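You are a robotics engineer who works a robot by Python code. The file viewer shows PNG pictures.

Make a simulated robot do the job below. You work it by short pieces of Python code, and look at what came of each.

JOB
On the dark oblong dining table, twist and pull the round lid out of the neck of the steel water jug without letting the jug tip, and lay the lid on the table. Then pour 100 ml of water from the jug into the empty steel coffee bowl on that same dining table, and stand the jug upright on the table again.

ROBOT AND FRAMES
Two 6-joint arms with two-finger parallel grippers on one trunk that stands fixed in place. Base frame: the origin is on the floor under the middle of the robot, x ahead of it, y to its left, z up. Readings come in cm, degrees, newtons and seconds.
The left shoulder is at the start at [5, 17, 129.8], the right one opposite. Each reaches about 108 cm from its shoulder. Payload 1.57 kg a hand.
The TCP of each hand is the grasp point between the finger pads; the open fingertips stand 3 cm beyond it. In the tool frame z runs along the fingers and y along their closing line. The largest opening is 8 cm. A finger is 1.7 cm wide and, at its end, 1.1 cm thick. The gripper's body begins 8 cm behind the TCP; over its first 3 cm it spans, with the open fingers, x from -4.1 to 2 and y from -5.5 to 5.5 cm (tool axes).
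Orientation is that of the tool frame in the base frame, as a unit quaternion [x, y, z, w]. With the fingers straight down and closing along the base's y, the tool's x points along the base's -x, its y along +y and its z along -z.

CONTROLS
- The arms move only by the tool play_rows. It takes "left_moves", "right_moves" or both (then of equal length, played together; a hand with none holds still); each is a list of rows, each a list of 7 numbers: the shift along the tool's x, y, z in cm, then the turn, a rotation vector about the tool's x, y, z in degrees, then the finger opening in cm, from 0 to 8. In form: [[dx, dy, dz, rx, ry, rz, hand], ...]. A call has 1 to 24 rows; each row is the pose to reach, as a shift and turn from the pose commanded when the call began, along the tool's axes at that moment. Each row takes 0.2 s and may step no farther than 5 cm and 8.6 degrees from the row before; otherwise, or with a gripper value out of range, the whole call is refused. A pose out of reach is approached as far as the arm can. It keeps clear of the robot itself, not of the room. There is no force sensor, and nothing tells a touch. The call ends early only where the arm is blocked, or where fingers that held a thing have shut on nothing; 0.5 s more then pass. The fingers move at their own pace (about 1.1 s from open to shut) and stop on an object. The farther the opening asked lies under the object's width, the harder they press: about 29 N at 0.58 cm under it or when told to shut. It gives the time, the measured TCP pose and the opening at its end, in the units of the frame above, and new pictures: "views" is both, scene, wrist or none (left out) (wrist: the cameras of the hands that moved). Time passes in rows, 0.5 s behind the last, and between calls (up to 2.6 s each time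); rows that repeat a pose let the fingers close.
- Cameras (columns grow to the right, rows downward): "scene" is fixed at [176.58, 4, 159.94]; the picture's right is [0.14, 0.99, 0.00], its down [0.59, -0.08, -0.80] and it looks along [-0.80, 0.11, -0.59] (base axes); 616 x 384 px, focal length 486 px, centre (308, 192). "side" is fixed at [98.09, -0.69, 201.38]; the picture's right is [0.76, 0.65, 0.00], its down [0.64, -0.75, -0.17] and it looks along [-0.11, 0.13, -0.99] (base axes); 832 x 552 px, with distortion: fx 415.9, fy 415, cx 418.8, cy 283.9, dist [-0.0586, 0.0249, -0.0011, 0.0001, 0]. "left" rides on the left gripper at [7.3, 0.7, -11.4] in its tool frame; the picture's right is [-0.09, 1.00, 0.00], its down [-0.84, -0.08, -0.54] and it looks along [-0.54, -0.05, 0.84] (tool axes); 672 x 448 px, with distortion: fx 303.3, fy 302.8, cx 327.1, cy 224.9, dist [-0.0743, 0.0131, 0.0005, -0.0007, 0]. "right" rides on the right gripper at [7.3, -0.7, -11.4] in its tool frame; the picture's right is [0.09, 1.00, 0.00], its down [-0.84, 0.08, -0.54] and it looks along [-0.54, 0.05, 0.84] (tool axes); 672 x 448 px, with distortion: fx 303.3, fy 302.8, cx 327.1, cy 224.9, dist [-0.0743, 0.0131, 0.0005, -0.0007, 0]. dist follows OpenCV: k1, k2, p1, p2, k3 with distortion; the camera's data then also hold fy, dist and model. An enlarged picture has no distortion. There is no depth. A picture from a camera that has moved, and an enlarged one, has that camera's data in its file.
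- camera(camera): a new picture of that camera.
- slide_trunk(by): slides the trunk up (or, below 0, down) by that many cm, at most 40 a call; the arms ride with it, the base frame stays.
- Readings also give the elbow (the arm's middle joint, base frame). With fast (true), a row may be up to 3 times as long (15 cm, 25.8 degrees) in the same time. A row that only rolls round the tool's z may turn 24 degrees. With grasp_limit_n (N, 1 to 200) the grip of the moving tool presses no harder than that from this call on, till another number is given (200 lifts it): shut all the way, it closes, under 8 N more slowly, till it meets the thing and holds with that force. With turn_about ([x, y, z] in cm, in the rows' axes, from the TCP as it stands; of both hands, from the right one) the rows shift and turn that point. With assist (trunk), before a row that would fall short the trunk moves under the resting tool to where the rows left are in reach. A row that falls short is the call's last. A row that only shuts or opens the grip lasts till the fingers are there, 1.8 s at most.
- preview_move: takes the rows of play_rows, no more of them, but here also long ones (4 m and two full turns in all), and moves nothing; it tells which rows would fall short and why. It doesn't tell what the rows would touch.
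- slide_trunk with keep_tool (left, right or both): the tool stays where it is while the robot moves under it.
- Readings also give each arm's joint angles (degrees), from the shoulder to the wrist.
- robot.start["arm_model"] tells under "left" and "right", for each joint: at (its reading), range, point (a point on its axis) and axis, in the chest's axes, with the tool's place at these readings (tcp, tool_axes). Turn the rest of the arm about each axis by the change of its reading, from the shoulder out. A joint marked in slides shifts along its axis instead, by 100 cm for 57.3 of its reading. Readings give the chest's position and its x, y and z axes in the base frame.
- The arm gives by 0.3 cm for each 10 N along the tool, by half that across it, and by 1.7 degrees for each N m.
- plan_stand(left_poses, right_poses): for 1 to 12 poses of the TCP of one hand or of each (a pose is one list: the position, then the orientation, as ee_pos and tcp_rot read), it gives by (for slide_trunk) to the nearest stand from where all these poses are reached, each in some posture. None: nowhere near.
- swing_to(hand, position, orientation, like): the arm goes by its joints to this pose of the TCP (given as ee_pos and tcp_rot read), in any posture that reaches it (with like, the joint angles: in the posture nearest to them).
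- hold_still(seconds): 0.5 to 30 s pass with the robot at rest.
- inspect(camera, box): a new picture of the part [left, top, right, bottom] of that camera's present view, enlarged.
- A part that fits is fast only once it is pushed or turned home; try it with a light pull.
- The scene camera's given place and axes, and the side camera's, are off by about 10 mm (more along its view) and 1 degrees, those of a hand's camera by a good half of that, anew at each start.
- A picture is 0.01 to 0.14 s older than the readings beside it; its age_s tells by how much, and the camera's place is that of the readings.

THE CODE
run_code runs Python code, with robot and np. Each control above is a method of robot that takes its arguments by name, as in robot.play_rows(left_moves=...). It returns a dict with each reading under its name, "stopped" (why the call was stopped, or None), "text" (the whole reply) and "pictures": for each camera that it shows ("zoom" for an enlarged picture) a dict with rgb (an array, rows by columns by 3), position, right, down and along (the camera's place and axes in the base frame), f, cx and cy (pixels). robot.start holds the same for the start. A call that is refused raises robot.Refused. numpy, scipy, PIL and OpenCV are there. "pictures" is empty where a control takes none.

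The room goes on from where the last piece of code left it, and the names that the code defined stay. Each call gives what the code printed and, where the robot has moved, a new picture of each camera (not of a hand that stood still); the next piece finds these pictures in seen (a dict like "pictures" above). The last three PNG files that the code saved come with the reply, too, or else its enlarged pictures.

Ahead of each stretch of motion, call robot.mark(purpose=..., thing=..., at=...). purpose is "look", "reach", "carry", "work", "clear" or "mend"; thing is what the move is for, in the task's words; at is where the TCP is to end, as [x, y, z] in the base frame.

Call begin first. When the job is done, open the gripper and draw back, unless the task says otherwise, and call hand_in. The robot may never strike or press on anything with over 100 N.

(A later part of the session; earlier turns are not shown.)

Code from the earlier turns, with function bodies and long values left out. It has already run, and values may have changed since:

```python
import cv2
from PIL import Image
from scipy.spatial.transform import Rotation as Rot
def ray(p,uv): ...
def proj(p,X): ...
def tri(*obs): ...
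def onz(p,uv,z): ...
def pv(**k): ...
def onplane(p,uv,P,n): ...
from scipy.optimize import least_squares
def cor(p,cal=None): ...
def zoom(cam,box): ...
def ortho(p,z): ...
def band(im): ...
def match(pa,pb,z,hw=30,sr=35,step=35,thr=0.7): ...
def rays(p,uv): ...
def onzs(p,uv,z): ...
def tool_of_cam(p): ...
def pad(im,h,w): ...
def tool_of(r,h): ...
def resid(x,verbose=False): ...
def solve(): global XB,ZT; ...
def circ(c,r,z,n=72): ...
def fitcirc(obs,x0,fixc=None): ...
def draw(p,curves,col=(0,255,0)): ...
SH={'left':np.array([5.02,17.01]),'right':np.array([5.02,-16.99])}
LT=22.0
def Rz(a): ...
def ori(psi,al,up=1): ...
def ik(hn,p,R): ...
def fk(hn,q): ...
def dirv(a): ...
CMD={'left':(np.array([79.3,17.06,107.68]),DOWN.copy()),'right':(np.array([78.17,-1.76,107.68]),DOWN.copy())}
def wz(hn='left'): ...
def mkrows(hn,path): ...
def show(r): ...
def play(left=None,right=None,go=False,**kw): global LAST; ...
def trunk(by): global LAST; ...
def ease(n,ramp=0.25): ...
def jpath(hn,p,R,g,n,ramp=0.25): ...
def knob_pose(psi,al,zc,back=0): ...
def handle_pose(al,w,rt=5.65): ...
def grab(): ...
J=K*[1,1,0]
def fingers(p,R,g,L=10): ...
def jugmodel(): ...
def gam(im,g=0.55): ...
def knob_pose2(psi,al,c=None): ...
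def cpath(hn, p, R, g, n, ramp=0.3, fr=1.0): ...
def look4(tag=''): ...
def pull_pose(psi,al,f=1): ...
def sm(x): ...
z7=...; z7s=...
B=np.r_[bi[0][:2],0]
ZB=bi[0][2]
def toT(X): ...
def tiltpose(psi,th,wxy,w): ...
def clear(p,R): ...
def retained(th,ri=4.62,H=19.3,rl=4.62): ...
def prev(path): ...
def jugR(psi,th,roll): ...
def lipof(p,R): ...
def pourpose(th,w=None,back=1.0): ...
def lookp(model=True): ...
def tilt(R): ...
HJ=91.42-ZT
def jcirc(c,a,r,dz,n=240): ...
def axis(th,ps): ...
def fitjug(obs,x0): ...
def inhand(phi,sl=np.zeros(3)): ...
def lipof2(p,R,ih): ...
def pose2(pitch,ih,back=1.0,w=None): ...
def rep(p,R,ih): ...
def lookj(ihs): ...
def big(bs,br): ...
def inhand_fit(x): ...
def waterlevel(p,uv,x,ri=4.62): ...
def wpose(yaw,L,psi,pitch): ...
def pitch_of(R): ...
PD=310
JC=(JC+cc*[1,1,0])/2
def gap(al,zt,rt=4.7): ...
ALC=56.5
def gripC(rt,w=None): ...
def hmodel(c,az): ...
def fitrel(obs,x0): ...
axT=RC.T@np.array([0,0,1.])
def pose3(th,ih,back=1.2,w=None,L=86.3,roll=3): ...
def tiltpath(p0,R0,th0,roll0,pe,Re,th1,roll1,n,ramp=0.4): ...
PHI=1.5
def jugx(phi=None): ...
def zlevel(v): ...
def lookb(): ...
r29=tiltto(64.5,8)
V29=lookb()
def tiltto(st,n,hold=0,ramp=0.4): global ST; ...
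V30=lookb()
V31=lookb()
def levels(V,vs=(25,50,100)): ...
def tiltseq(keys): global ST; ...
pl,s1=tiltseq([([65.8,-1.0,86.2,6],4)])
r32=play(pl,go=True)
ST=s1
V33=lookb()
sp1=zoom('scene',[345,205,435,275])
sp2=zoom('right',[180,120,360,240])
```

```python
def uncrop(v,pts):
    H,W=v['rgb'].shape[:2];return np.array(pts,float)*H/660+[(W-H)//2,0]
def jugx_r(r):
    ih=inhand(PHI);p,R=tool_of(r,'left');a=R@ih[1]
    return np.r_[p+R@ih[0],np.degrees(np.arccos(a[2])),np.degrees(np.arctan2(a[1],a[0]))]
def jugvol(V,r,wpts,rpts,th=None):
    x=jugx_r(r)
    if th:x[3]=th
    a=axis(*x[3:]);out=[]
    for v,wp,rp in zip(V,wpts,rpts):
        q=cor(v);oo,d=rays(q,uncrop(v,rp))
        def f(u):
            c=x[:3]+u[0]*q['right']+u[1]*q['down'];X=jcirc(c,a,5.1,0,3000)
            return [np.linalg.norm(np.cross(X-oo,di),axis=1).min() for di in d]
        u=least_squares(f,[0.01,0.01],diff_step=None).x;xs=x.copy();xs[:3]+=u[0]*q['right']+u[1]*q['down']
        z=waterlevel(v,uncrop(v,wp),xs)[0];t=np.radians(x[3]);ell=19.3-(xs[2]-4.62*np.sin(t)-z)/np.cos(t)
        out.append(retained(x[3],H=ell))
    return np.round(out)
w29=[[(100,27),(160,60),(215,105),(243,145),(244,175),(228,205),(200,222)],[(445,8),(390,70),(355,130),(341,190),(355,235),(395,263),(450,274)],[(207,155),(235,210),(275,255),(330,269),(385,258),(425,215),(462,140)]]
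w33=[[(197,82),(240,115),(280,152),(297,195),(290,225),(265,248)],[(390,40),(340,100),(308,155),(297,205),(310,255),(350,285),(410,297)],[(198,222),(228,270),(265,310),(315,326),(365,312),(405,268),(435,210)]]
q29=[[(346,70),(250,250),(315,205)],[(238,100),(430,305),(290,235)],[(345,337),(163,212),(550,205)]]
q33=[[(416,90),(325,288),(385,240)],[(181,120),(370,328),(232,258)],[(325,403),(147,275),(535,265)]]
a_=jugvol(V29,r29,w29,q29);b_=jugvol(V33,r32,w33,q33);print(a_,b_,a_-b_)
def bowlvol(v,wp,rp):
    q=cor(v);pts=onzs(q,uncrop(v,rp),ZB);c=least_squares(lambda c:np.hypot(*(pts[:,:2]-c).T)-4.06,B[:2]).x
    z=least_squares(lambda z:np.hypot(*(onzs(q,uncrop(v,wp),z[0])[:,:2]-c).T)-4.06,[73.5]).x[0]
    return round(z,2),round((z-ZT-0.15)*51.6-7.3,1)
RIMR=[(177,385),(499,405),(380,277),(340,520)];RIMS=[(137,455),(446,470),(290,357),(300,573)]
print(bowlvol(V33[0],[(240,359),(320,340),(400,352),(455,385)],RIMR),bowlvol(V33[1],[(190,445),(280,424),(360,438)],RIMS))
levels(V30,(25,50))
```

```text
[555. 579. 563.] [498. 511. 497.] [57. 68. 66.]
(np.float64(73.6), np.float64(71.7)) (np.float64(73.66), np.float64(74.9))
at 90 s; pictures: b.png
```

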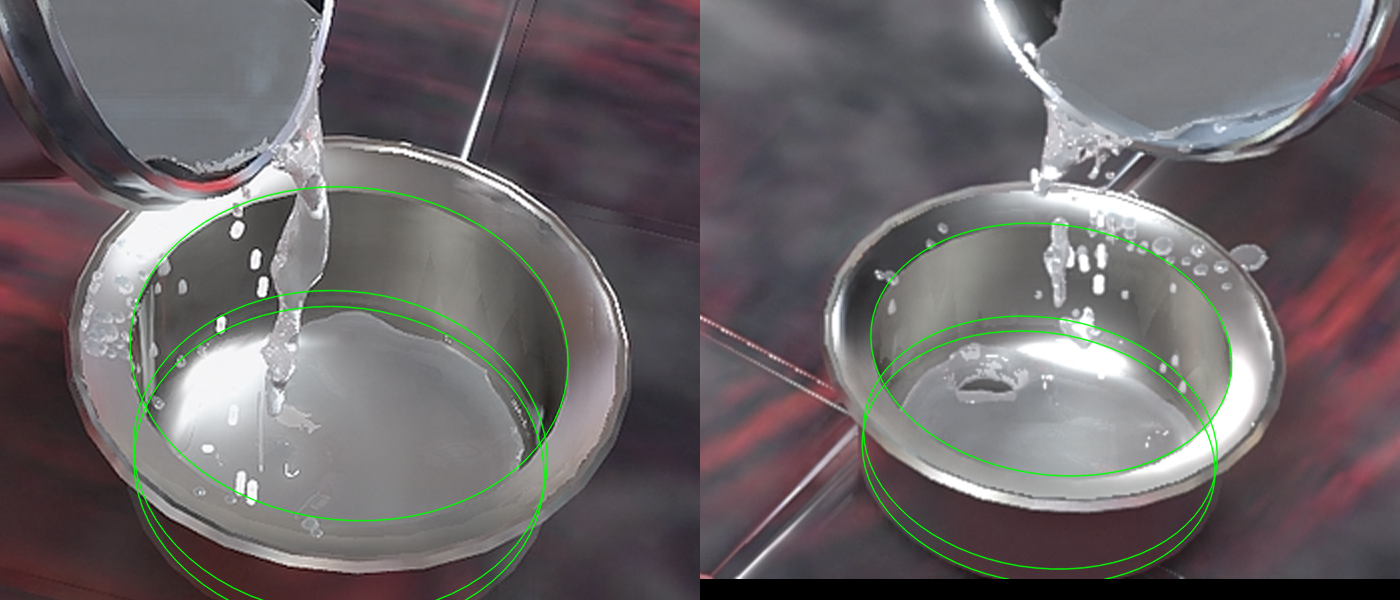

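```python
def sim(ths,tail,E0,th0,c,n):
    t=np.arange(0,0.2*len(ths)+tail,0.01);th=np.interp(t-0.45,0.2*np.arange(len(ths)),ths);V=0;o=[]
    for x in th:V+=0.01*c*max(0,29*(x-th0)+E0-V)**n;o.append(V)
    return t,np.array(o)
th1=np.r_[64.5,64.5+4.5*ease(10,0.4)];MOD=[]
for n in(1,1.3,1.6):
    s=least_squares(lambda u:(np.interp(np.array([76.8,77.4,82.2,88])-73.9,*sim(th1,13,u[0],69,u[1],n))-[15,23,60,66.5])/[4,5,2,1],[70,0.3/50**(n-1)]);MOD.append((n,*s.x));print(n,s.x,s.fun.round(1))
def profile(a,b,nh):
    return np.r_[65.8+(a-65.8)*ease(9,0.4),np.linspace(a,b,nh+1)[1:],b+(65.8-b)*ease(4,0.4)]
for a,b,nh in[(70.9,71.5,7),(70.9,71.5,8),(70.9,71.5,9),(70.9,71.4,10)]:
    print(a,b,nh,[round(sim(np.r_[65.8,profile(a,b,nh)],2,E0-66.5,69,c,n)[1][-1],1) for n,E0,c in MOD])
for roll,L in[(8,86.8),(9,86.8),(10,86.7)]:
    print(roll,L,[rep(*pose3(th,inhand(2),-1.8,None,L,roll),inhand(PHI)) for th in(69,71.2)])
```

```text
1 [68.686  0.289] [ 1.   0.8 -0.9  0.2]
1.3 [72.69   0.085] [ 1.2  0.9 -1.3  0.4]
1.6 [77.576  0.023] [ 1.3  1.  -1.6  0.4]
70.9 71.5 7 [np.float64(29.7), np.float64(30.3), np.float64(30.6)]
70.9 71.5 8 [np.float64(31.8), np.float64(32.3), np.float64(32.6)]
70.9 71.5 9 [np.float64(33.7), np.float64(34.2), np.float64(34.4)]
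70.9 71.4 10 [np.float64(34.7), np.float64(35.1), np.float64(35.1)]
8 86.8 [{'tilt': 67.5, 'along': 1.75, 'side': 0.07, 'z': 82.17, 'table': 3.18, 'bowl': 2.98}, {'tilt': 69.7, 'along': 1.48, 'side': -0.36, 'z': 82.13, 'table': 3.84, 'bowl': 3.35}]
9 86.8 [{'tilt': 67.5, 'along': 1.89, 'side': 0.3, 'z': 82.22, 'table': 3.23, 'bowl': 3.0}, {'tilt': 69.7, 'along': 1.62, 'side': -0.13, 'z': 82.17, 'table': 3.89, 'bowl': 3.35}]
10 86.7 [{'tilt': 67.5, 'along': 1.98, 'side': 0.44, 'z': 82.27, 'table': 3.28, 'bowl': 3.03}, {'tilt': 69.7, 'along': 1.71, 'side': 0.01, 'z': 82.23, 'table': 3.94, 'bowl': 3.37}]
at 90 s; pictures: none, as the robot has not moved
```

```python
ths=profile(71.0,71.6,9);pl=[];tgt=np.array([-2.0,86.8,9])
for i,th in enumerate(ths):
    u=ST[1:]+sm((i+1)/6)*(tgt-ST[1:]);pl.append((*pose3(th,inhand(2),u[0],None,u[1],u[2]),0))
t=prev(pl);print(t,rep(*pl[12][:2],inhand(PHI)),rep(*pl[-1][:2],inhand(PHI)))
if 'every row' in t:
    robot.mark(purpose='work',thing='pour 100 ml of water from the jug into the steel coffee bowl',at=[float(v) for v in pl[-1][0]])
    r34=play(pl,go=True);ST=np.r_[65.8,tgt]
```

```text
every row is in reach {'tilt': 69.8, 'along': 1.76, 'side': -0.23, 'z': 82.17, 'table': 3.91, 'bowl': 3.31} {'tilt': 64.3, 'along': 2.41, 'side': 0.83, 'z': 82.35, 'table': 2.35, 'bowl': 2.42}
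t 95.2 stopped None chest [0.18, 0.11, 107.38]
left [84.41 40.76 88.77] err [-0.173 -0.277  0.029] roterr [ 0.033  0.005 -0.168] w 1.59 [9.0, 0.0, 13.6, 13.1, -31.1, -101.6, -56.3]
right [81.1  13.45 98.58] err [ 0.05  -0.193 -0.024] roterr [-0.279  0.227  0.049] w 8.0 [-12.1, 0.0, 6.6, 8.2, 57.7, -47.7, 113.0]
at 96 s; pictures: scene, left, side
```

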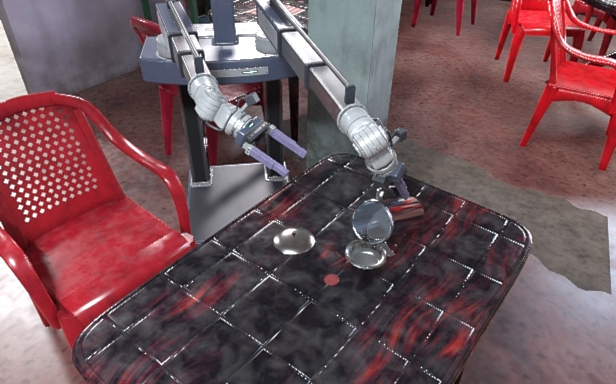

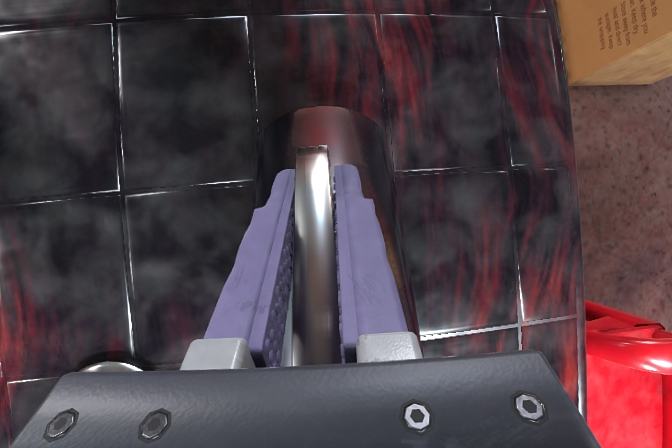

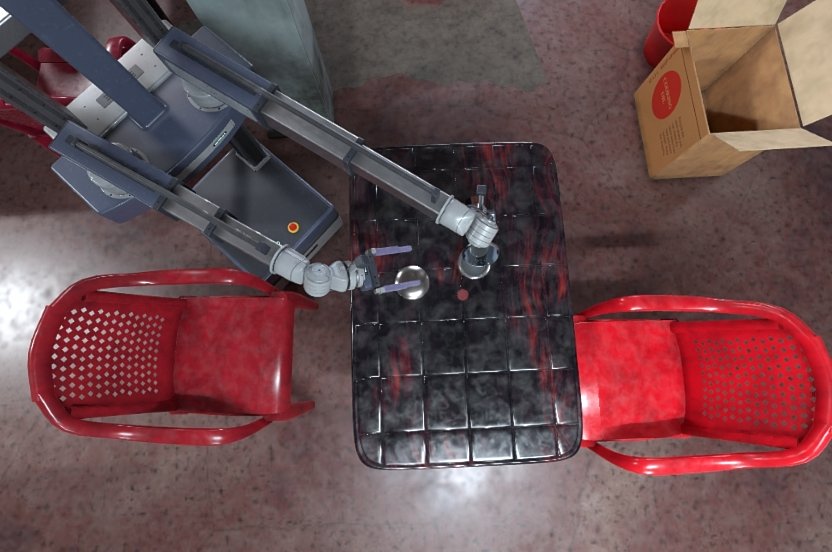

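```python
V35=lookb();levels(V35,(50,100))
sp3=zoom('scene',[345,205,435,275]);sp4=zoom('right',[180,120,360,240])
Image.fromarray(gam(np.hstack([pad(sp3['rgb'],448,616),sp4['rgb']]),0.7)).save('c.png')
```

```text
tilt 64.35 {'tilt': 64.3, 'along': 2.51, 'side': 0.48, 'z': 82.37, 'table': 2.39, 'bowl': 2.38}
at 96 s; pictures: a.png, b.png, c.png
```

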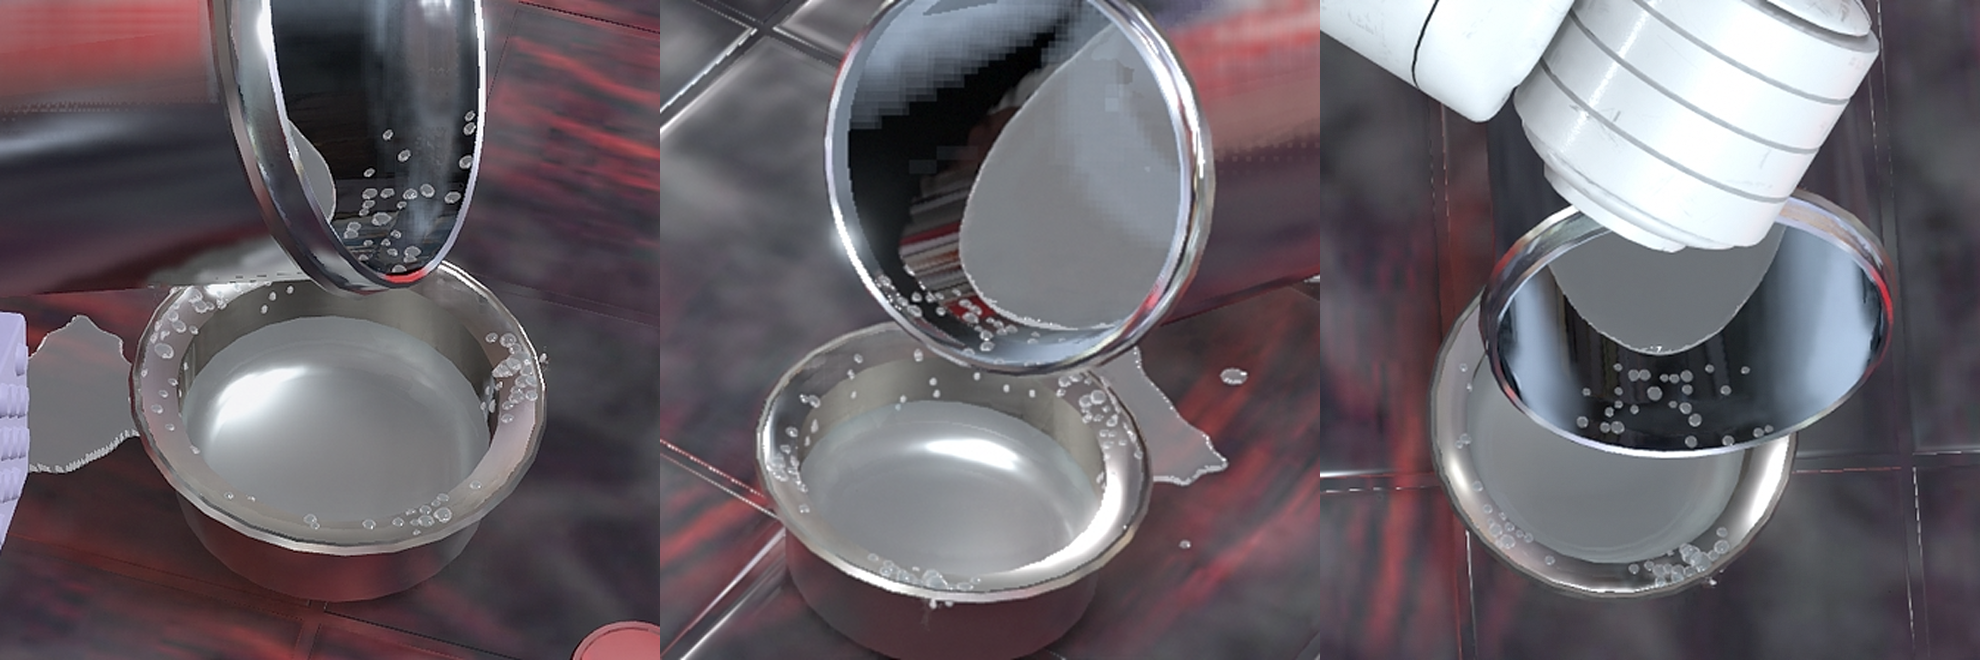

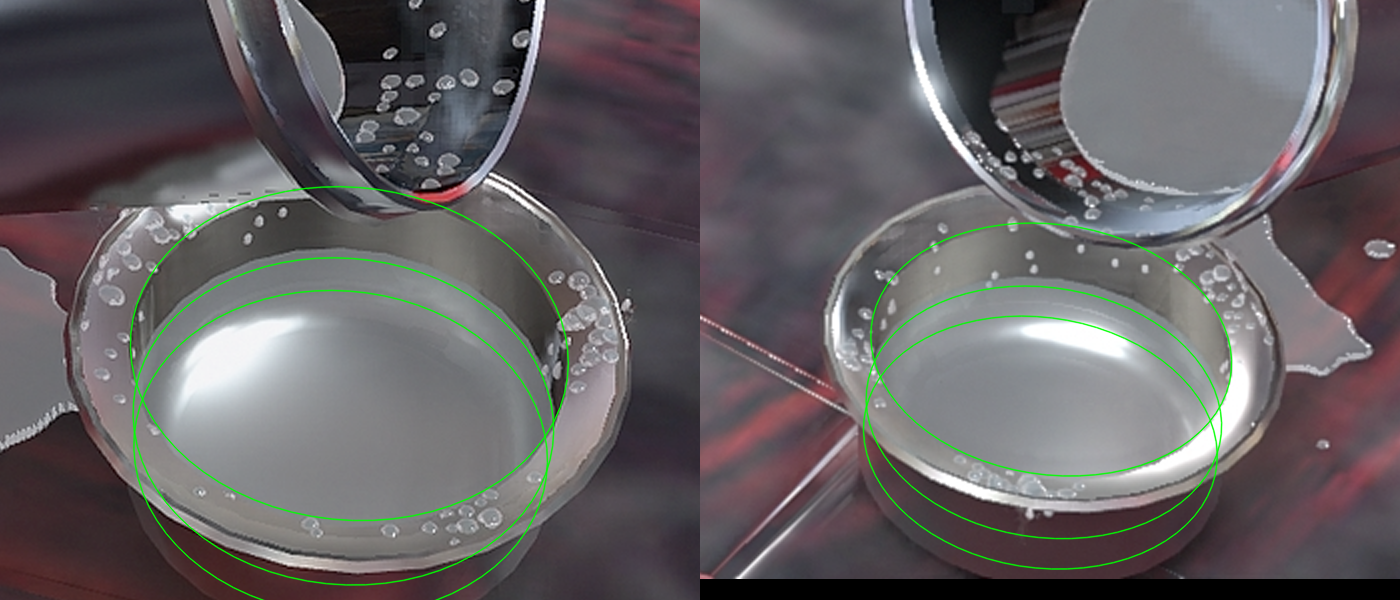

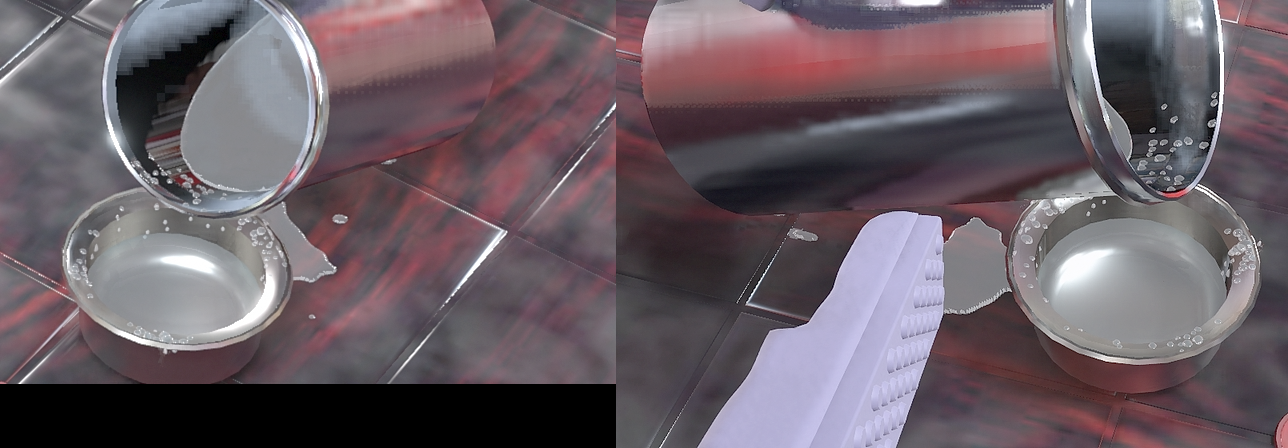

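```python
w35=[[(295,128),(322,160),(334,195),(331,222)],[(440,32),(385,75),(335,135),(307,200),(301,255),(325,300),(370,322),(420,328)],[(235,278),(268,320),(305,348),(340,355),(385,340),(425,295),(460,235)]]
q35=[[(482,90),(400,280),(455,225)],[(170,150),(380,369),(225,295)],[(345,453),(172,330),(563,315)]]
c_=jugvol(V35,r34,w35,q35);print(c_,'from start',a_-c_,'top-up',b_-c_)
print(bowlvol(V35[0],[(235,338),(330,316),(410,330),(465,370)],RIMR),bowlvol(V35[1],[(190,422),(285,400),(370,417)],RIMS))
W5=109.8
Re=ori(PD,ALC-2.3,-1);ih=inhand(-2);pe=JC-Re@ih[0];pe[2]=W5+LT*Re[2,2]
pl=tiltpath(*CMD['left'],65.8,9,pe,Re,-2.3,0,20)
c=[rep(p,R,inhand(ph)) for p,R,g in pl for ph in(-2.5,2)];m=(min(a['table'] for a in c),min(a['bowl'] for a in c));print(m)
dz=np.array([0,0,W5-wz()]);t=prev([(p-dz,R,g) for p,R,g in pl]);print(t)
```

```text
[452. 489. 453.] from start [103.  90. 110.] top-up [46. 22. 44.]
(np.float64(74.56), np.float64(120.9)) (np.float64(74.57), np.float64(121.6))
(1.6, 4.47)
every row is in reach
at 96 s; pictures: scene, side
```

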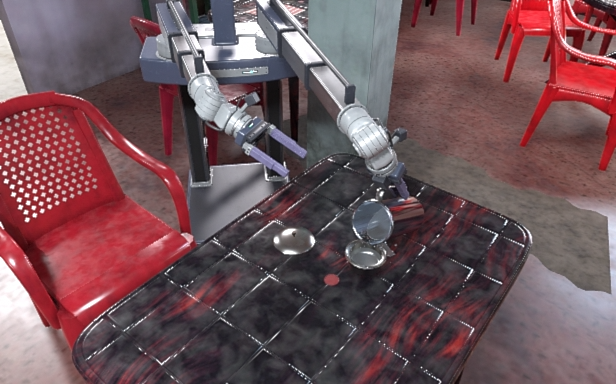

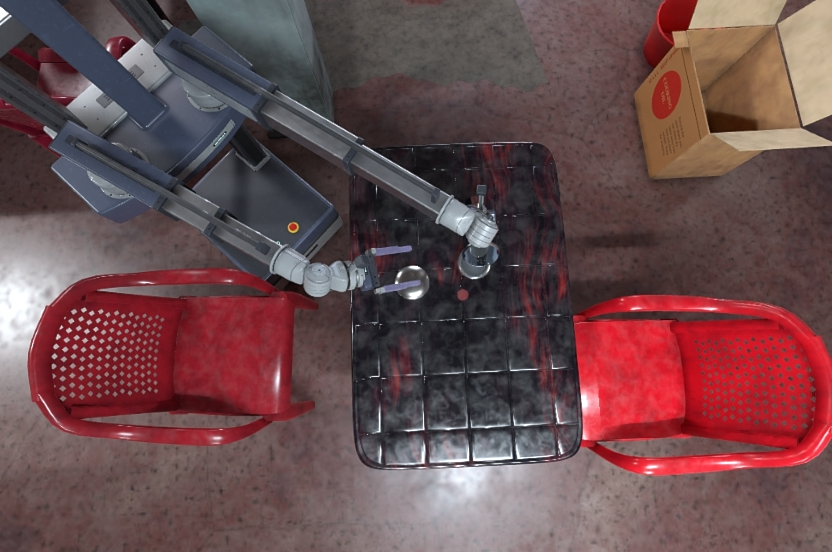

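```python
PDE=282;THE=-2.3
Re=ori(PDE,ALC+THE,-1);pe=J-Re@inhand(-2)[0];pe[2]=W5+LT*Re[2,2]
q0=ik('left',*CMD['left']);qe=ik('left',pe,Re);print(qe);pl=[]
for s in ease(22,0.4):
    q=q0+s*(qe-q0);R=ori(PD+s*(PDE-PD),ALC+65.8+s*(THE-65.8),-1)@Rot.from_rotvec(np.radians(9*(1-s))*axT).as_matrix()
    pl.append((np.r_[SH['left'],W5]+q[1]*dirv(q[0])+LT*R[:,2],R,0))
c=[rep(p,R,inhand(ph)) for p,R,g in pl for ph in(-2.5,2)];m=(min(a['table'] for a in c),min(a['bowl'] for a in c));print(m)
t=prev([(p-dz,R,g) for p,R,g in pl]);print(t)
if min(m)>1.2 and 'every row' in t:
    robot.mark(purpose='carry',thing='the steel water jug, to stand it upright on the table again',at=[float(pe[0]),float(pe[1]),80.9])
    r36=trunk(W5-wz());r37=play(pl,go=True)
    u_s=zoom('scene',[350,90,470,200]);u_r=zoom('right',[0,10,170,220]);u_t=zoom('side',[410,105,480,180]);u_l=zoom('left',[220,60,440,380])
    p,R=tool_of(LAST,'left');ih=inhand(-2);cc,aa=p+R@ih[0],R@ih[1];M=[jcirc(cc,aa,5.1,0),jcirc(cc,aa,4.65,-HJ+0.15)]
    Image.fromarray(gam(np.hstack([draw(u_r,M),u_l['rgb']]),0.7)).save('a.png')
    Image.fromarray(gam(np.hstack([pad(draw(u_s,M),550,616),draw(u_t,M)]),0.7)).save('b.png')
```

```text
[ 41.875  74.823 -32.021 106.94  114.981 109.8  ]
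(1.61, 4.7)
every row is in reach
t 96.7 stopped None chest [0.13, 0.18, 109.95]
left [84.59 40.95 91.27] err [ 0.007 -0.087 -0.071] roterr [ 0.093  0.133 -0.189] w 1.59 [9.0, 0.0, 13.6, 13.1, -31.2, -101.7, -56.3]
right [ 81.07  13.45 101.13] err [ 0.02  -0.193 -0.074] roterr [-0.049  0.06  -0.135] w 8.0 [-12.1, 0.0, 6.6, 8.2, 58.0, -47.6, 112.8]
t 101.8 stopped None chest [0.07, 0.18, 109.9]
left [63.23 54.2  91.91] err [-0.179 -0.167 -0.047] roterr [ 0.12  -0.046 -0.294] w 1.59 [41.9, 0.0, 10.1, 9.6, 31.9, -106.8, -115.3]
right [ 81.07  13.39 101.06] err [ 0.02  -0.253 -0.144] roterr [-0.134  0.087 -0.094] w 8.0 [-12.1, 0.0, 6.6, 8.2, 57.9, -47.6, 112.9]
at 102 s; pictures: scene, right, left, side, a.png, b.png
```

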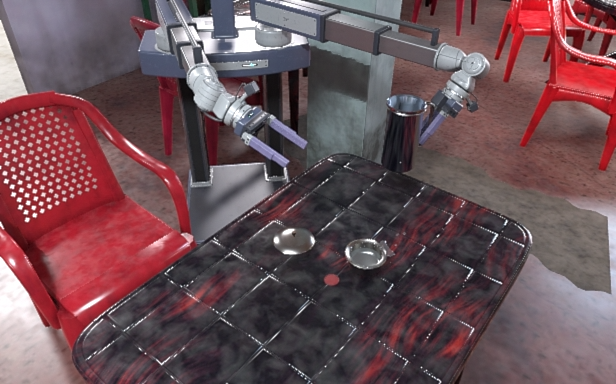

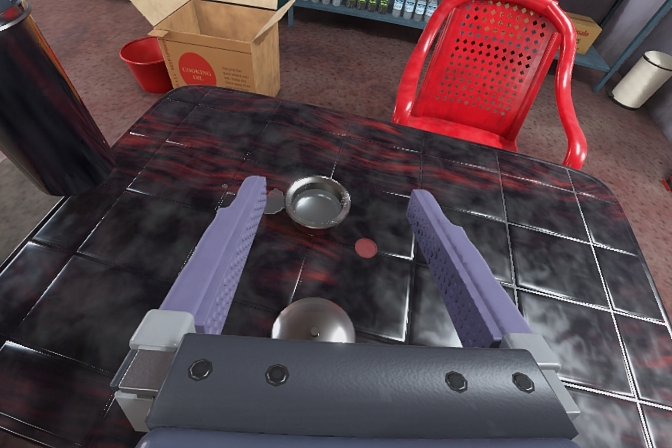

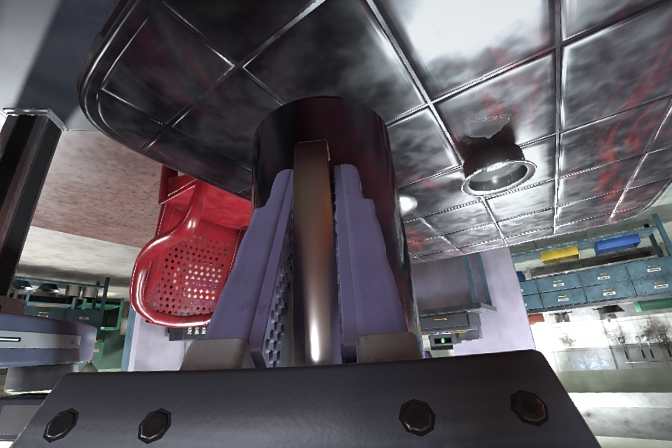

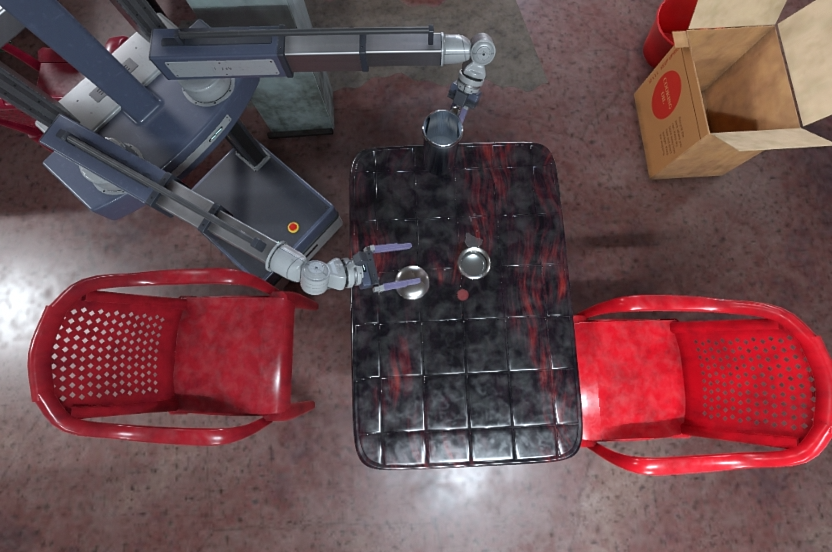

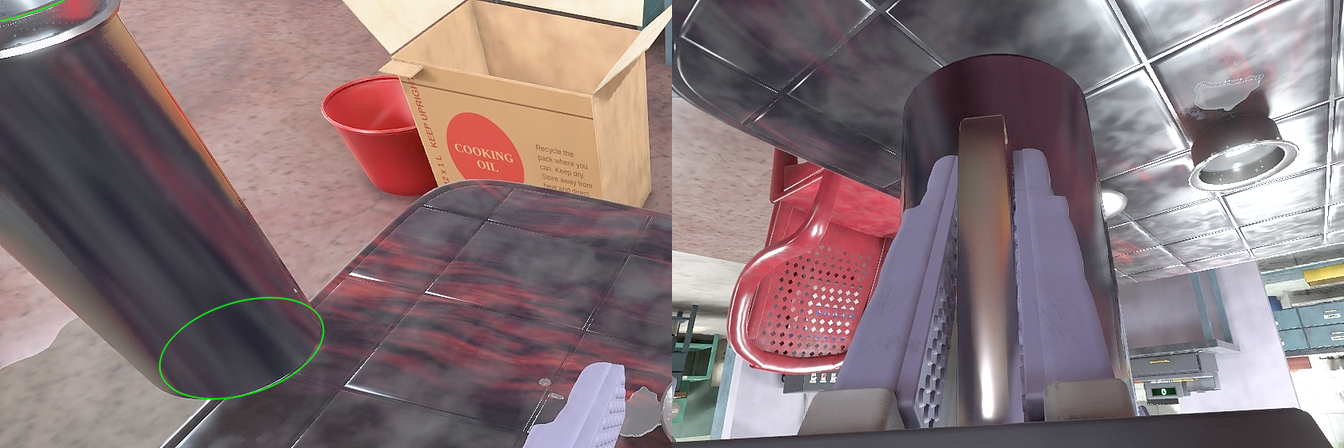

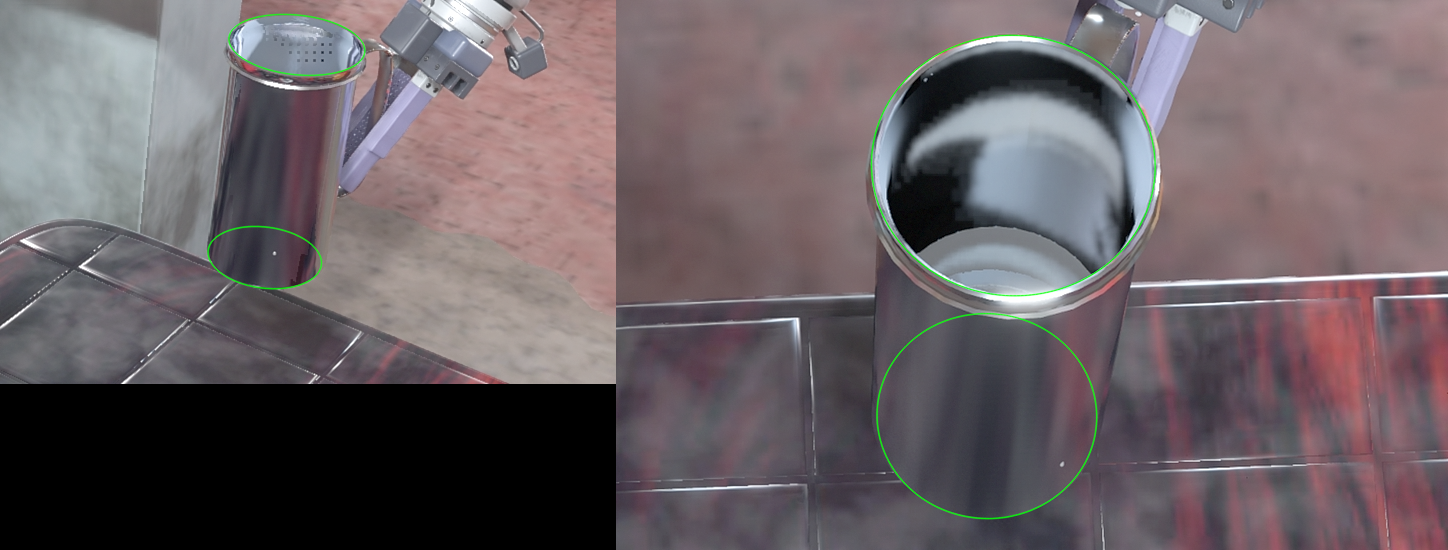

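```python
drop=cc[2]-HJ-ZT;print(cc,aa,drop)
r38=trunk(-(drop+0.03))
f_t=zoom('side',[410,120,475,185]);f_s=zoom('scene',[355,112,475,208]);f_l=zoom('left',[220,60,440,380])
Image.fromarray(np.hstack([z7['rgb'][60:420,220:600],f_t['rgb'][60:420,220:600]])).resize((1520,720),Image.BICUBIC).save('a.png')
Image.fromarray(gam(np.hstack([z7s['rgb'],f_s['rgb']]),0.7)).save('b.png')
Image.fromarray(gam(np.hstack([u_l['rgb'],f_l['rgb']]),0.6)).save('c.png')
```

```text
[ 64.612  47.469 102.414] [-0.002  0.003  1.   ] 10.994260469689195
t 103.6 stopped None chest [0.05, 0.1, 98.79]
left [63.16 54.13 80.84] err [-0.249 -0.237 -0.092] roterr [-0.294 -0.272 -0.063] w 1.59 [42.0, 0.0, 10.1, 9.6, 32.4, -106.9, -115.1]
right [81.06 13.38 90.22] err [ 0.01  -0.263  0.04 ] roterr [ 0.053 -0.066  0.021] w 8.0 [-12.1, 0.0, 6.6, 8.1, 58.2, -47.6, 112.7]
at 104 s; pictures: scene, right, left, side, a.png, b.png, c.png
```

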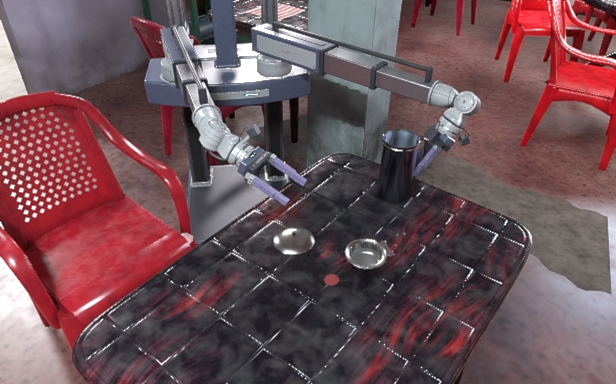

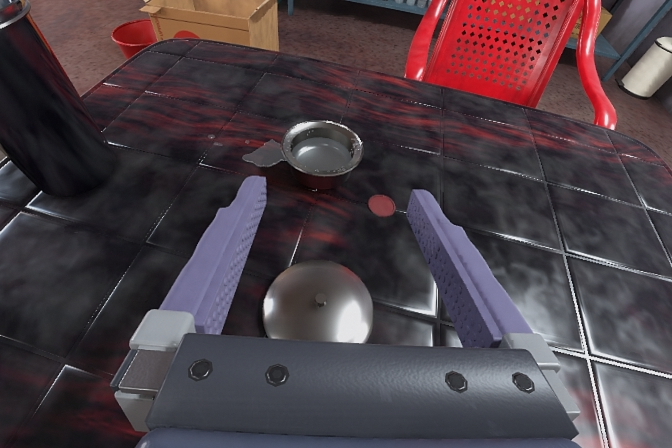

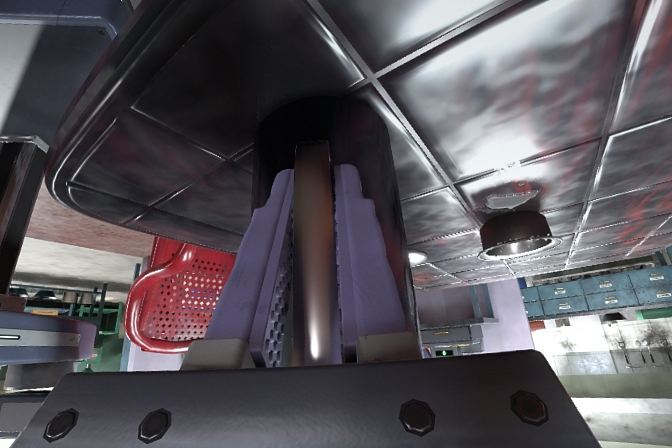

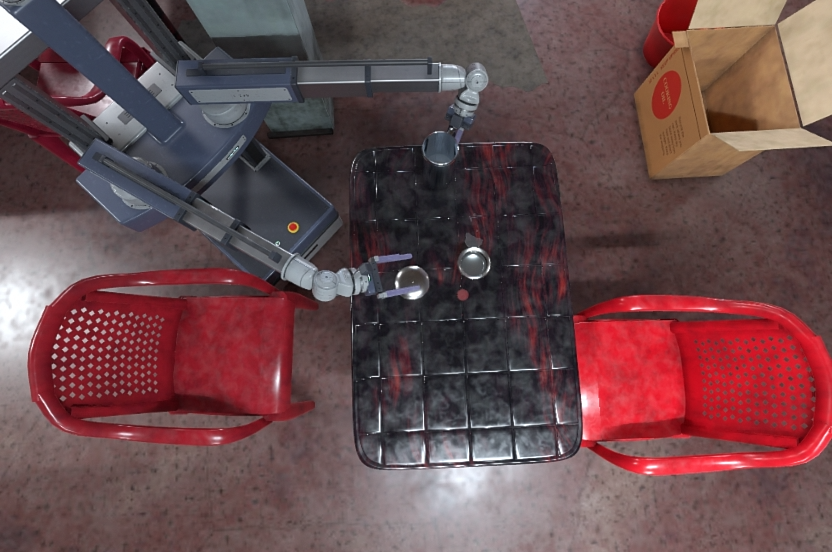

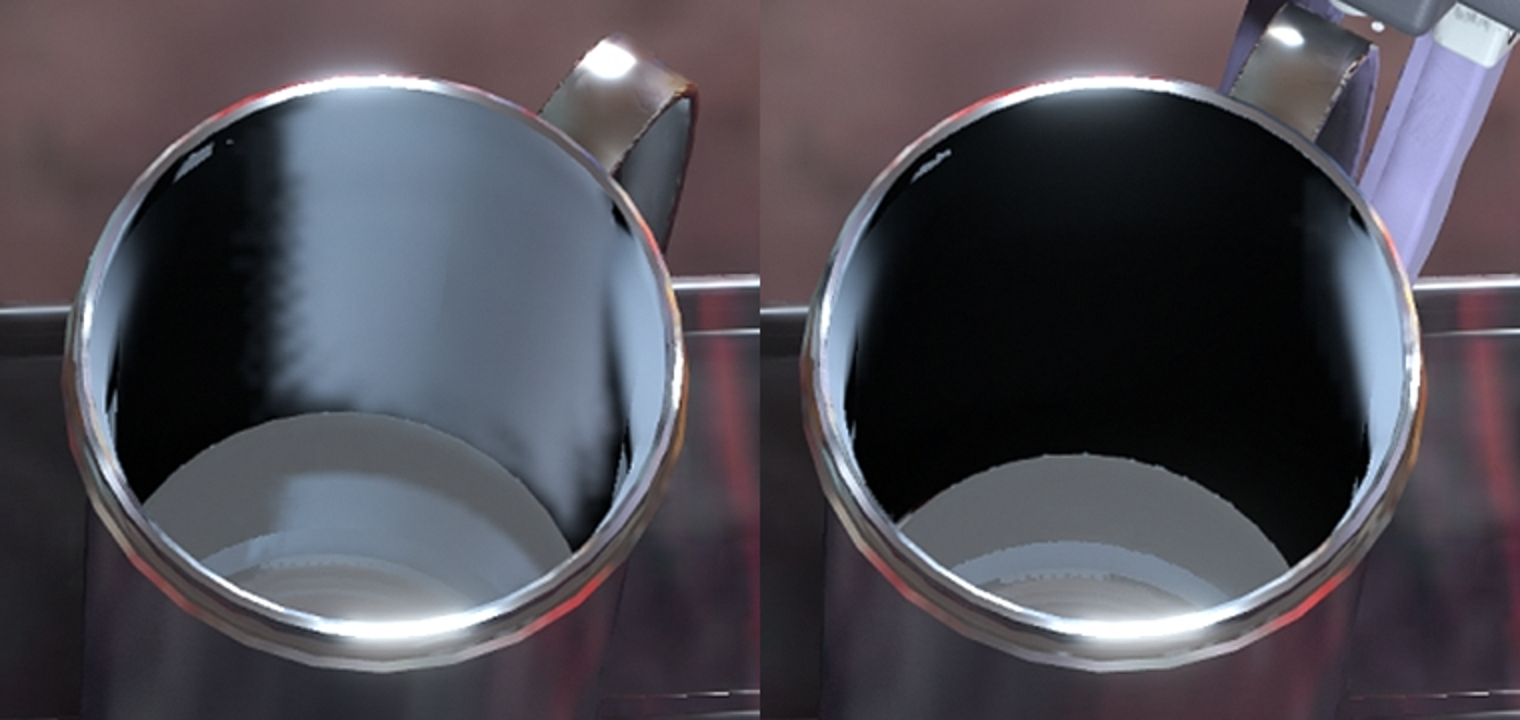

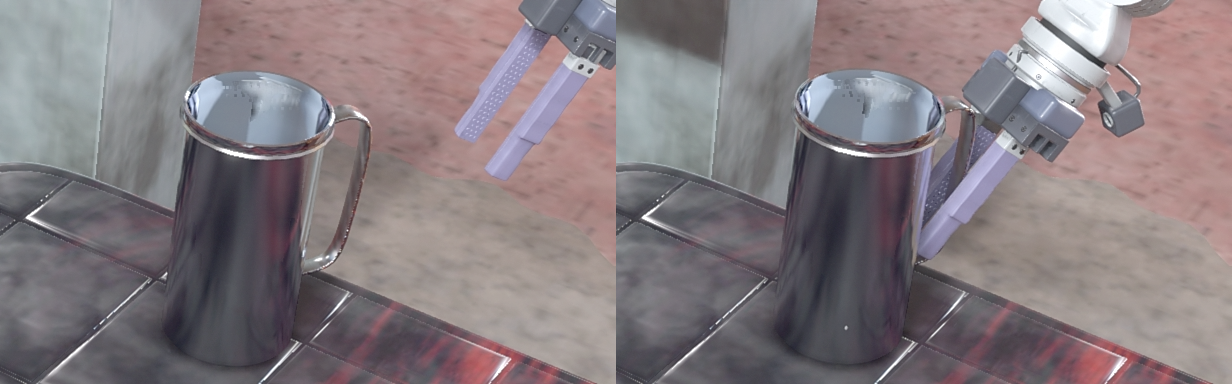

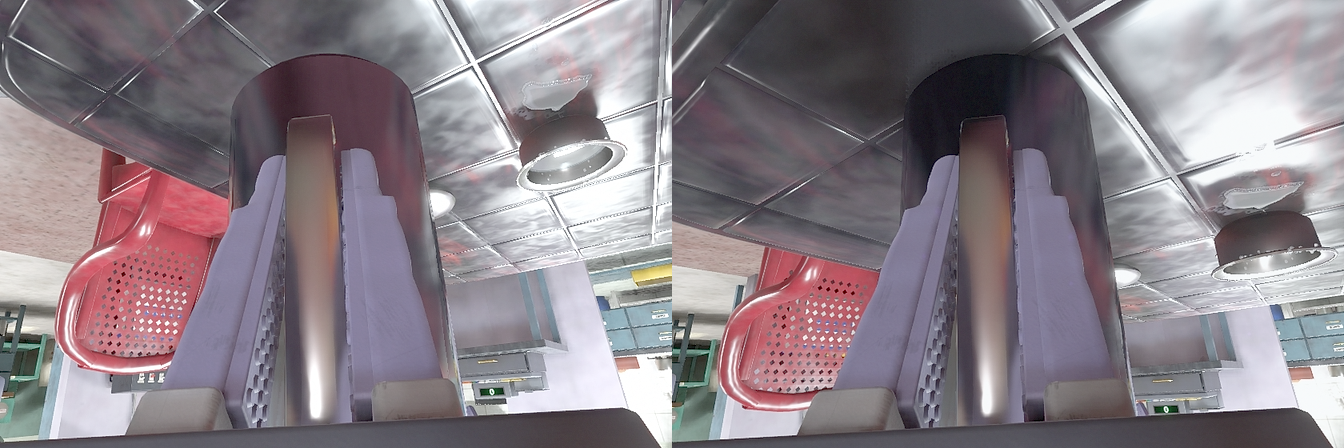

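```python
p,R=CMD['left'];pe=p-11*dirv(PDE)
pl=[(p,R,5)]+cpath('left',pe,R,8,8,0.4);t=prev(pl);print(t,ik('left',pe,R))
if 'every row' in t:
    robot.mark(purpose='clear',thing='the steel water jug, standing upright on the table',at=[float(v) for v in pe])
    r39=play(pl,go=True)
g_t=zoom('side',[410,120,475,185]);g_s=zoom('scene',[260,115,470,295]);g_b=zoom('side',[435,210,515,305]);g_r=zoom('right',[195,100,405,225])
z0=onplane(cor(z7),(220+345/2,60+411/2),J+4.62*dirv(127),dirv(127))[2];z1=onplane(cor(z7),(220+345/2,60+453/2),J+4.62*dirv(127),dirv(127))[2]
print('level',z0,z1,'ml out',np.pi*4.62**2*(z0-z1))
Image.fromarray(gam(np.hstack([pad(g_s['rgb'],448,616),g_r['rgb']]),0.75)).save('a.png');Image.fromarray(gam(np.hstack([g_b['rgb'][:,150:700],g_t['rgb'][:,150:700]]),0.75)).save('b.png')
```

```text
every row is in reach [ 48.649  80.866 -30.056 110.436 121.107  98.776]
t 107.0 stopped None chest [0.02, 0.11, 98.79]
left [60.88 64.88 80.88] err [-0.242 -0.246 -0.052] roterr [ 0.019 -0.059 -0.034] w 7.99 [48.6, 0.0, 11.8, 11.4, 30.1, -110.3, -121.1]
right [81.03 13.42 90.22] err [-0.02  -0.223  0.04 ] roterr [ 0.053 -0.066  0.021] w 8.0 [-12.1, 0.0, 6.6, 8.1, 58.1, -47.6, 112.7]
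level 80.66733503097389 79.04413130640435 ml out 108.84459164644785
at 107 s; pictures: scene, left, side, a.png, b.png
```

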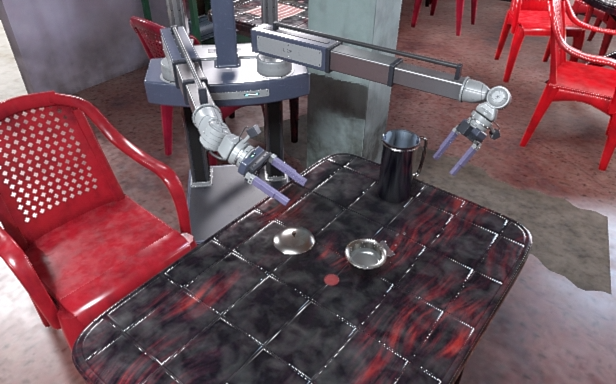

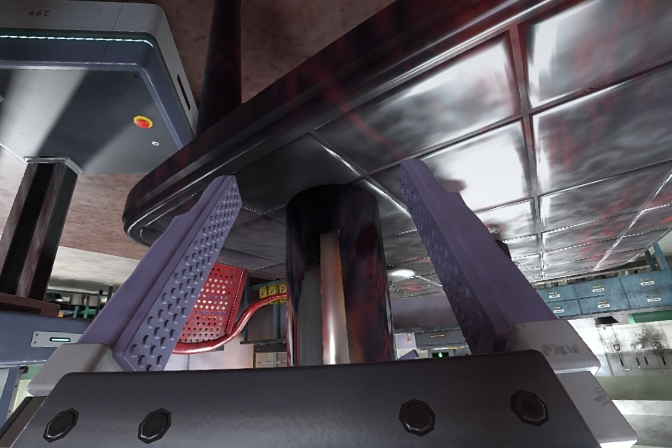

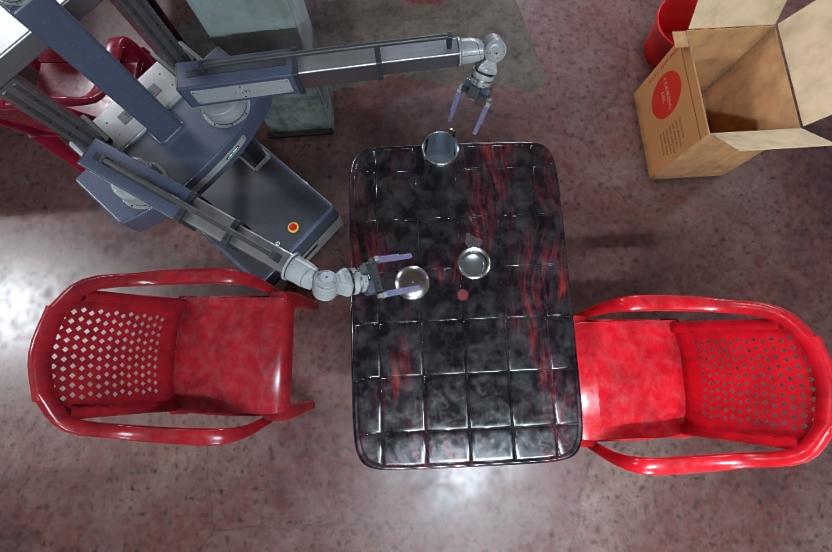

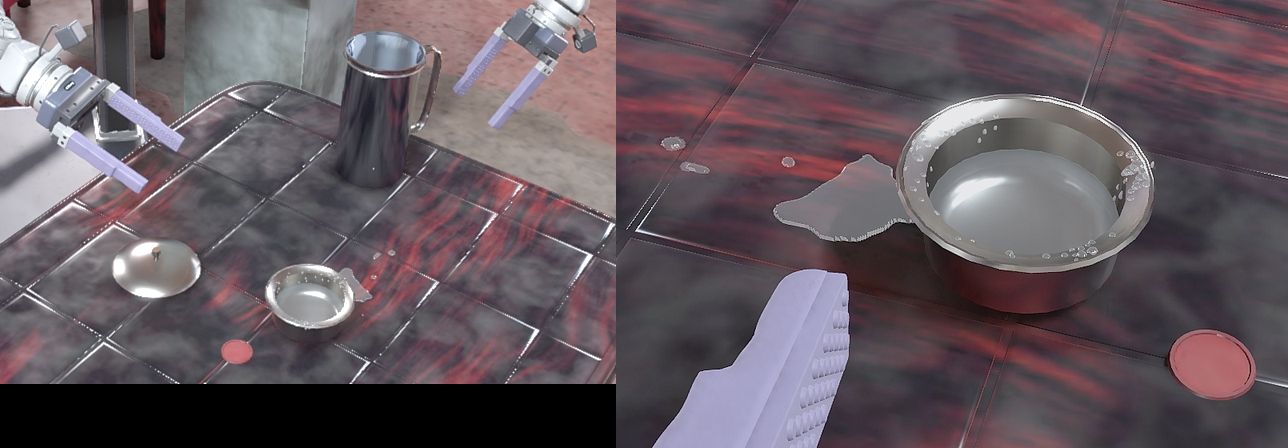

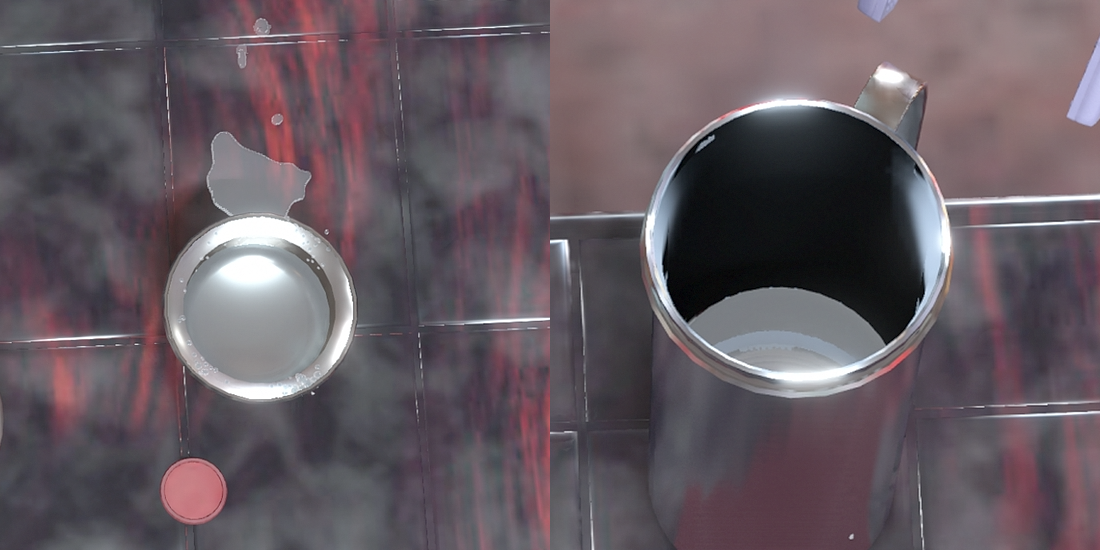

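Request:
hand_in()

```text
Handed in.
```

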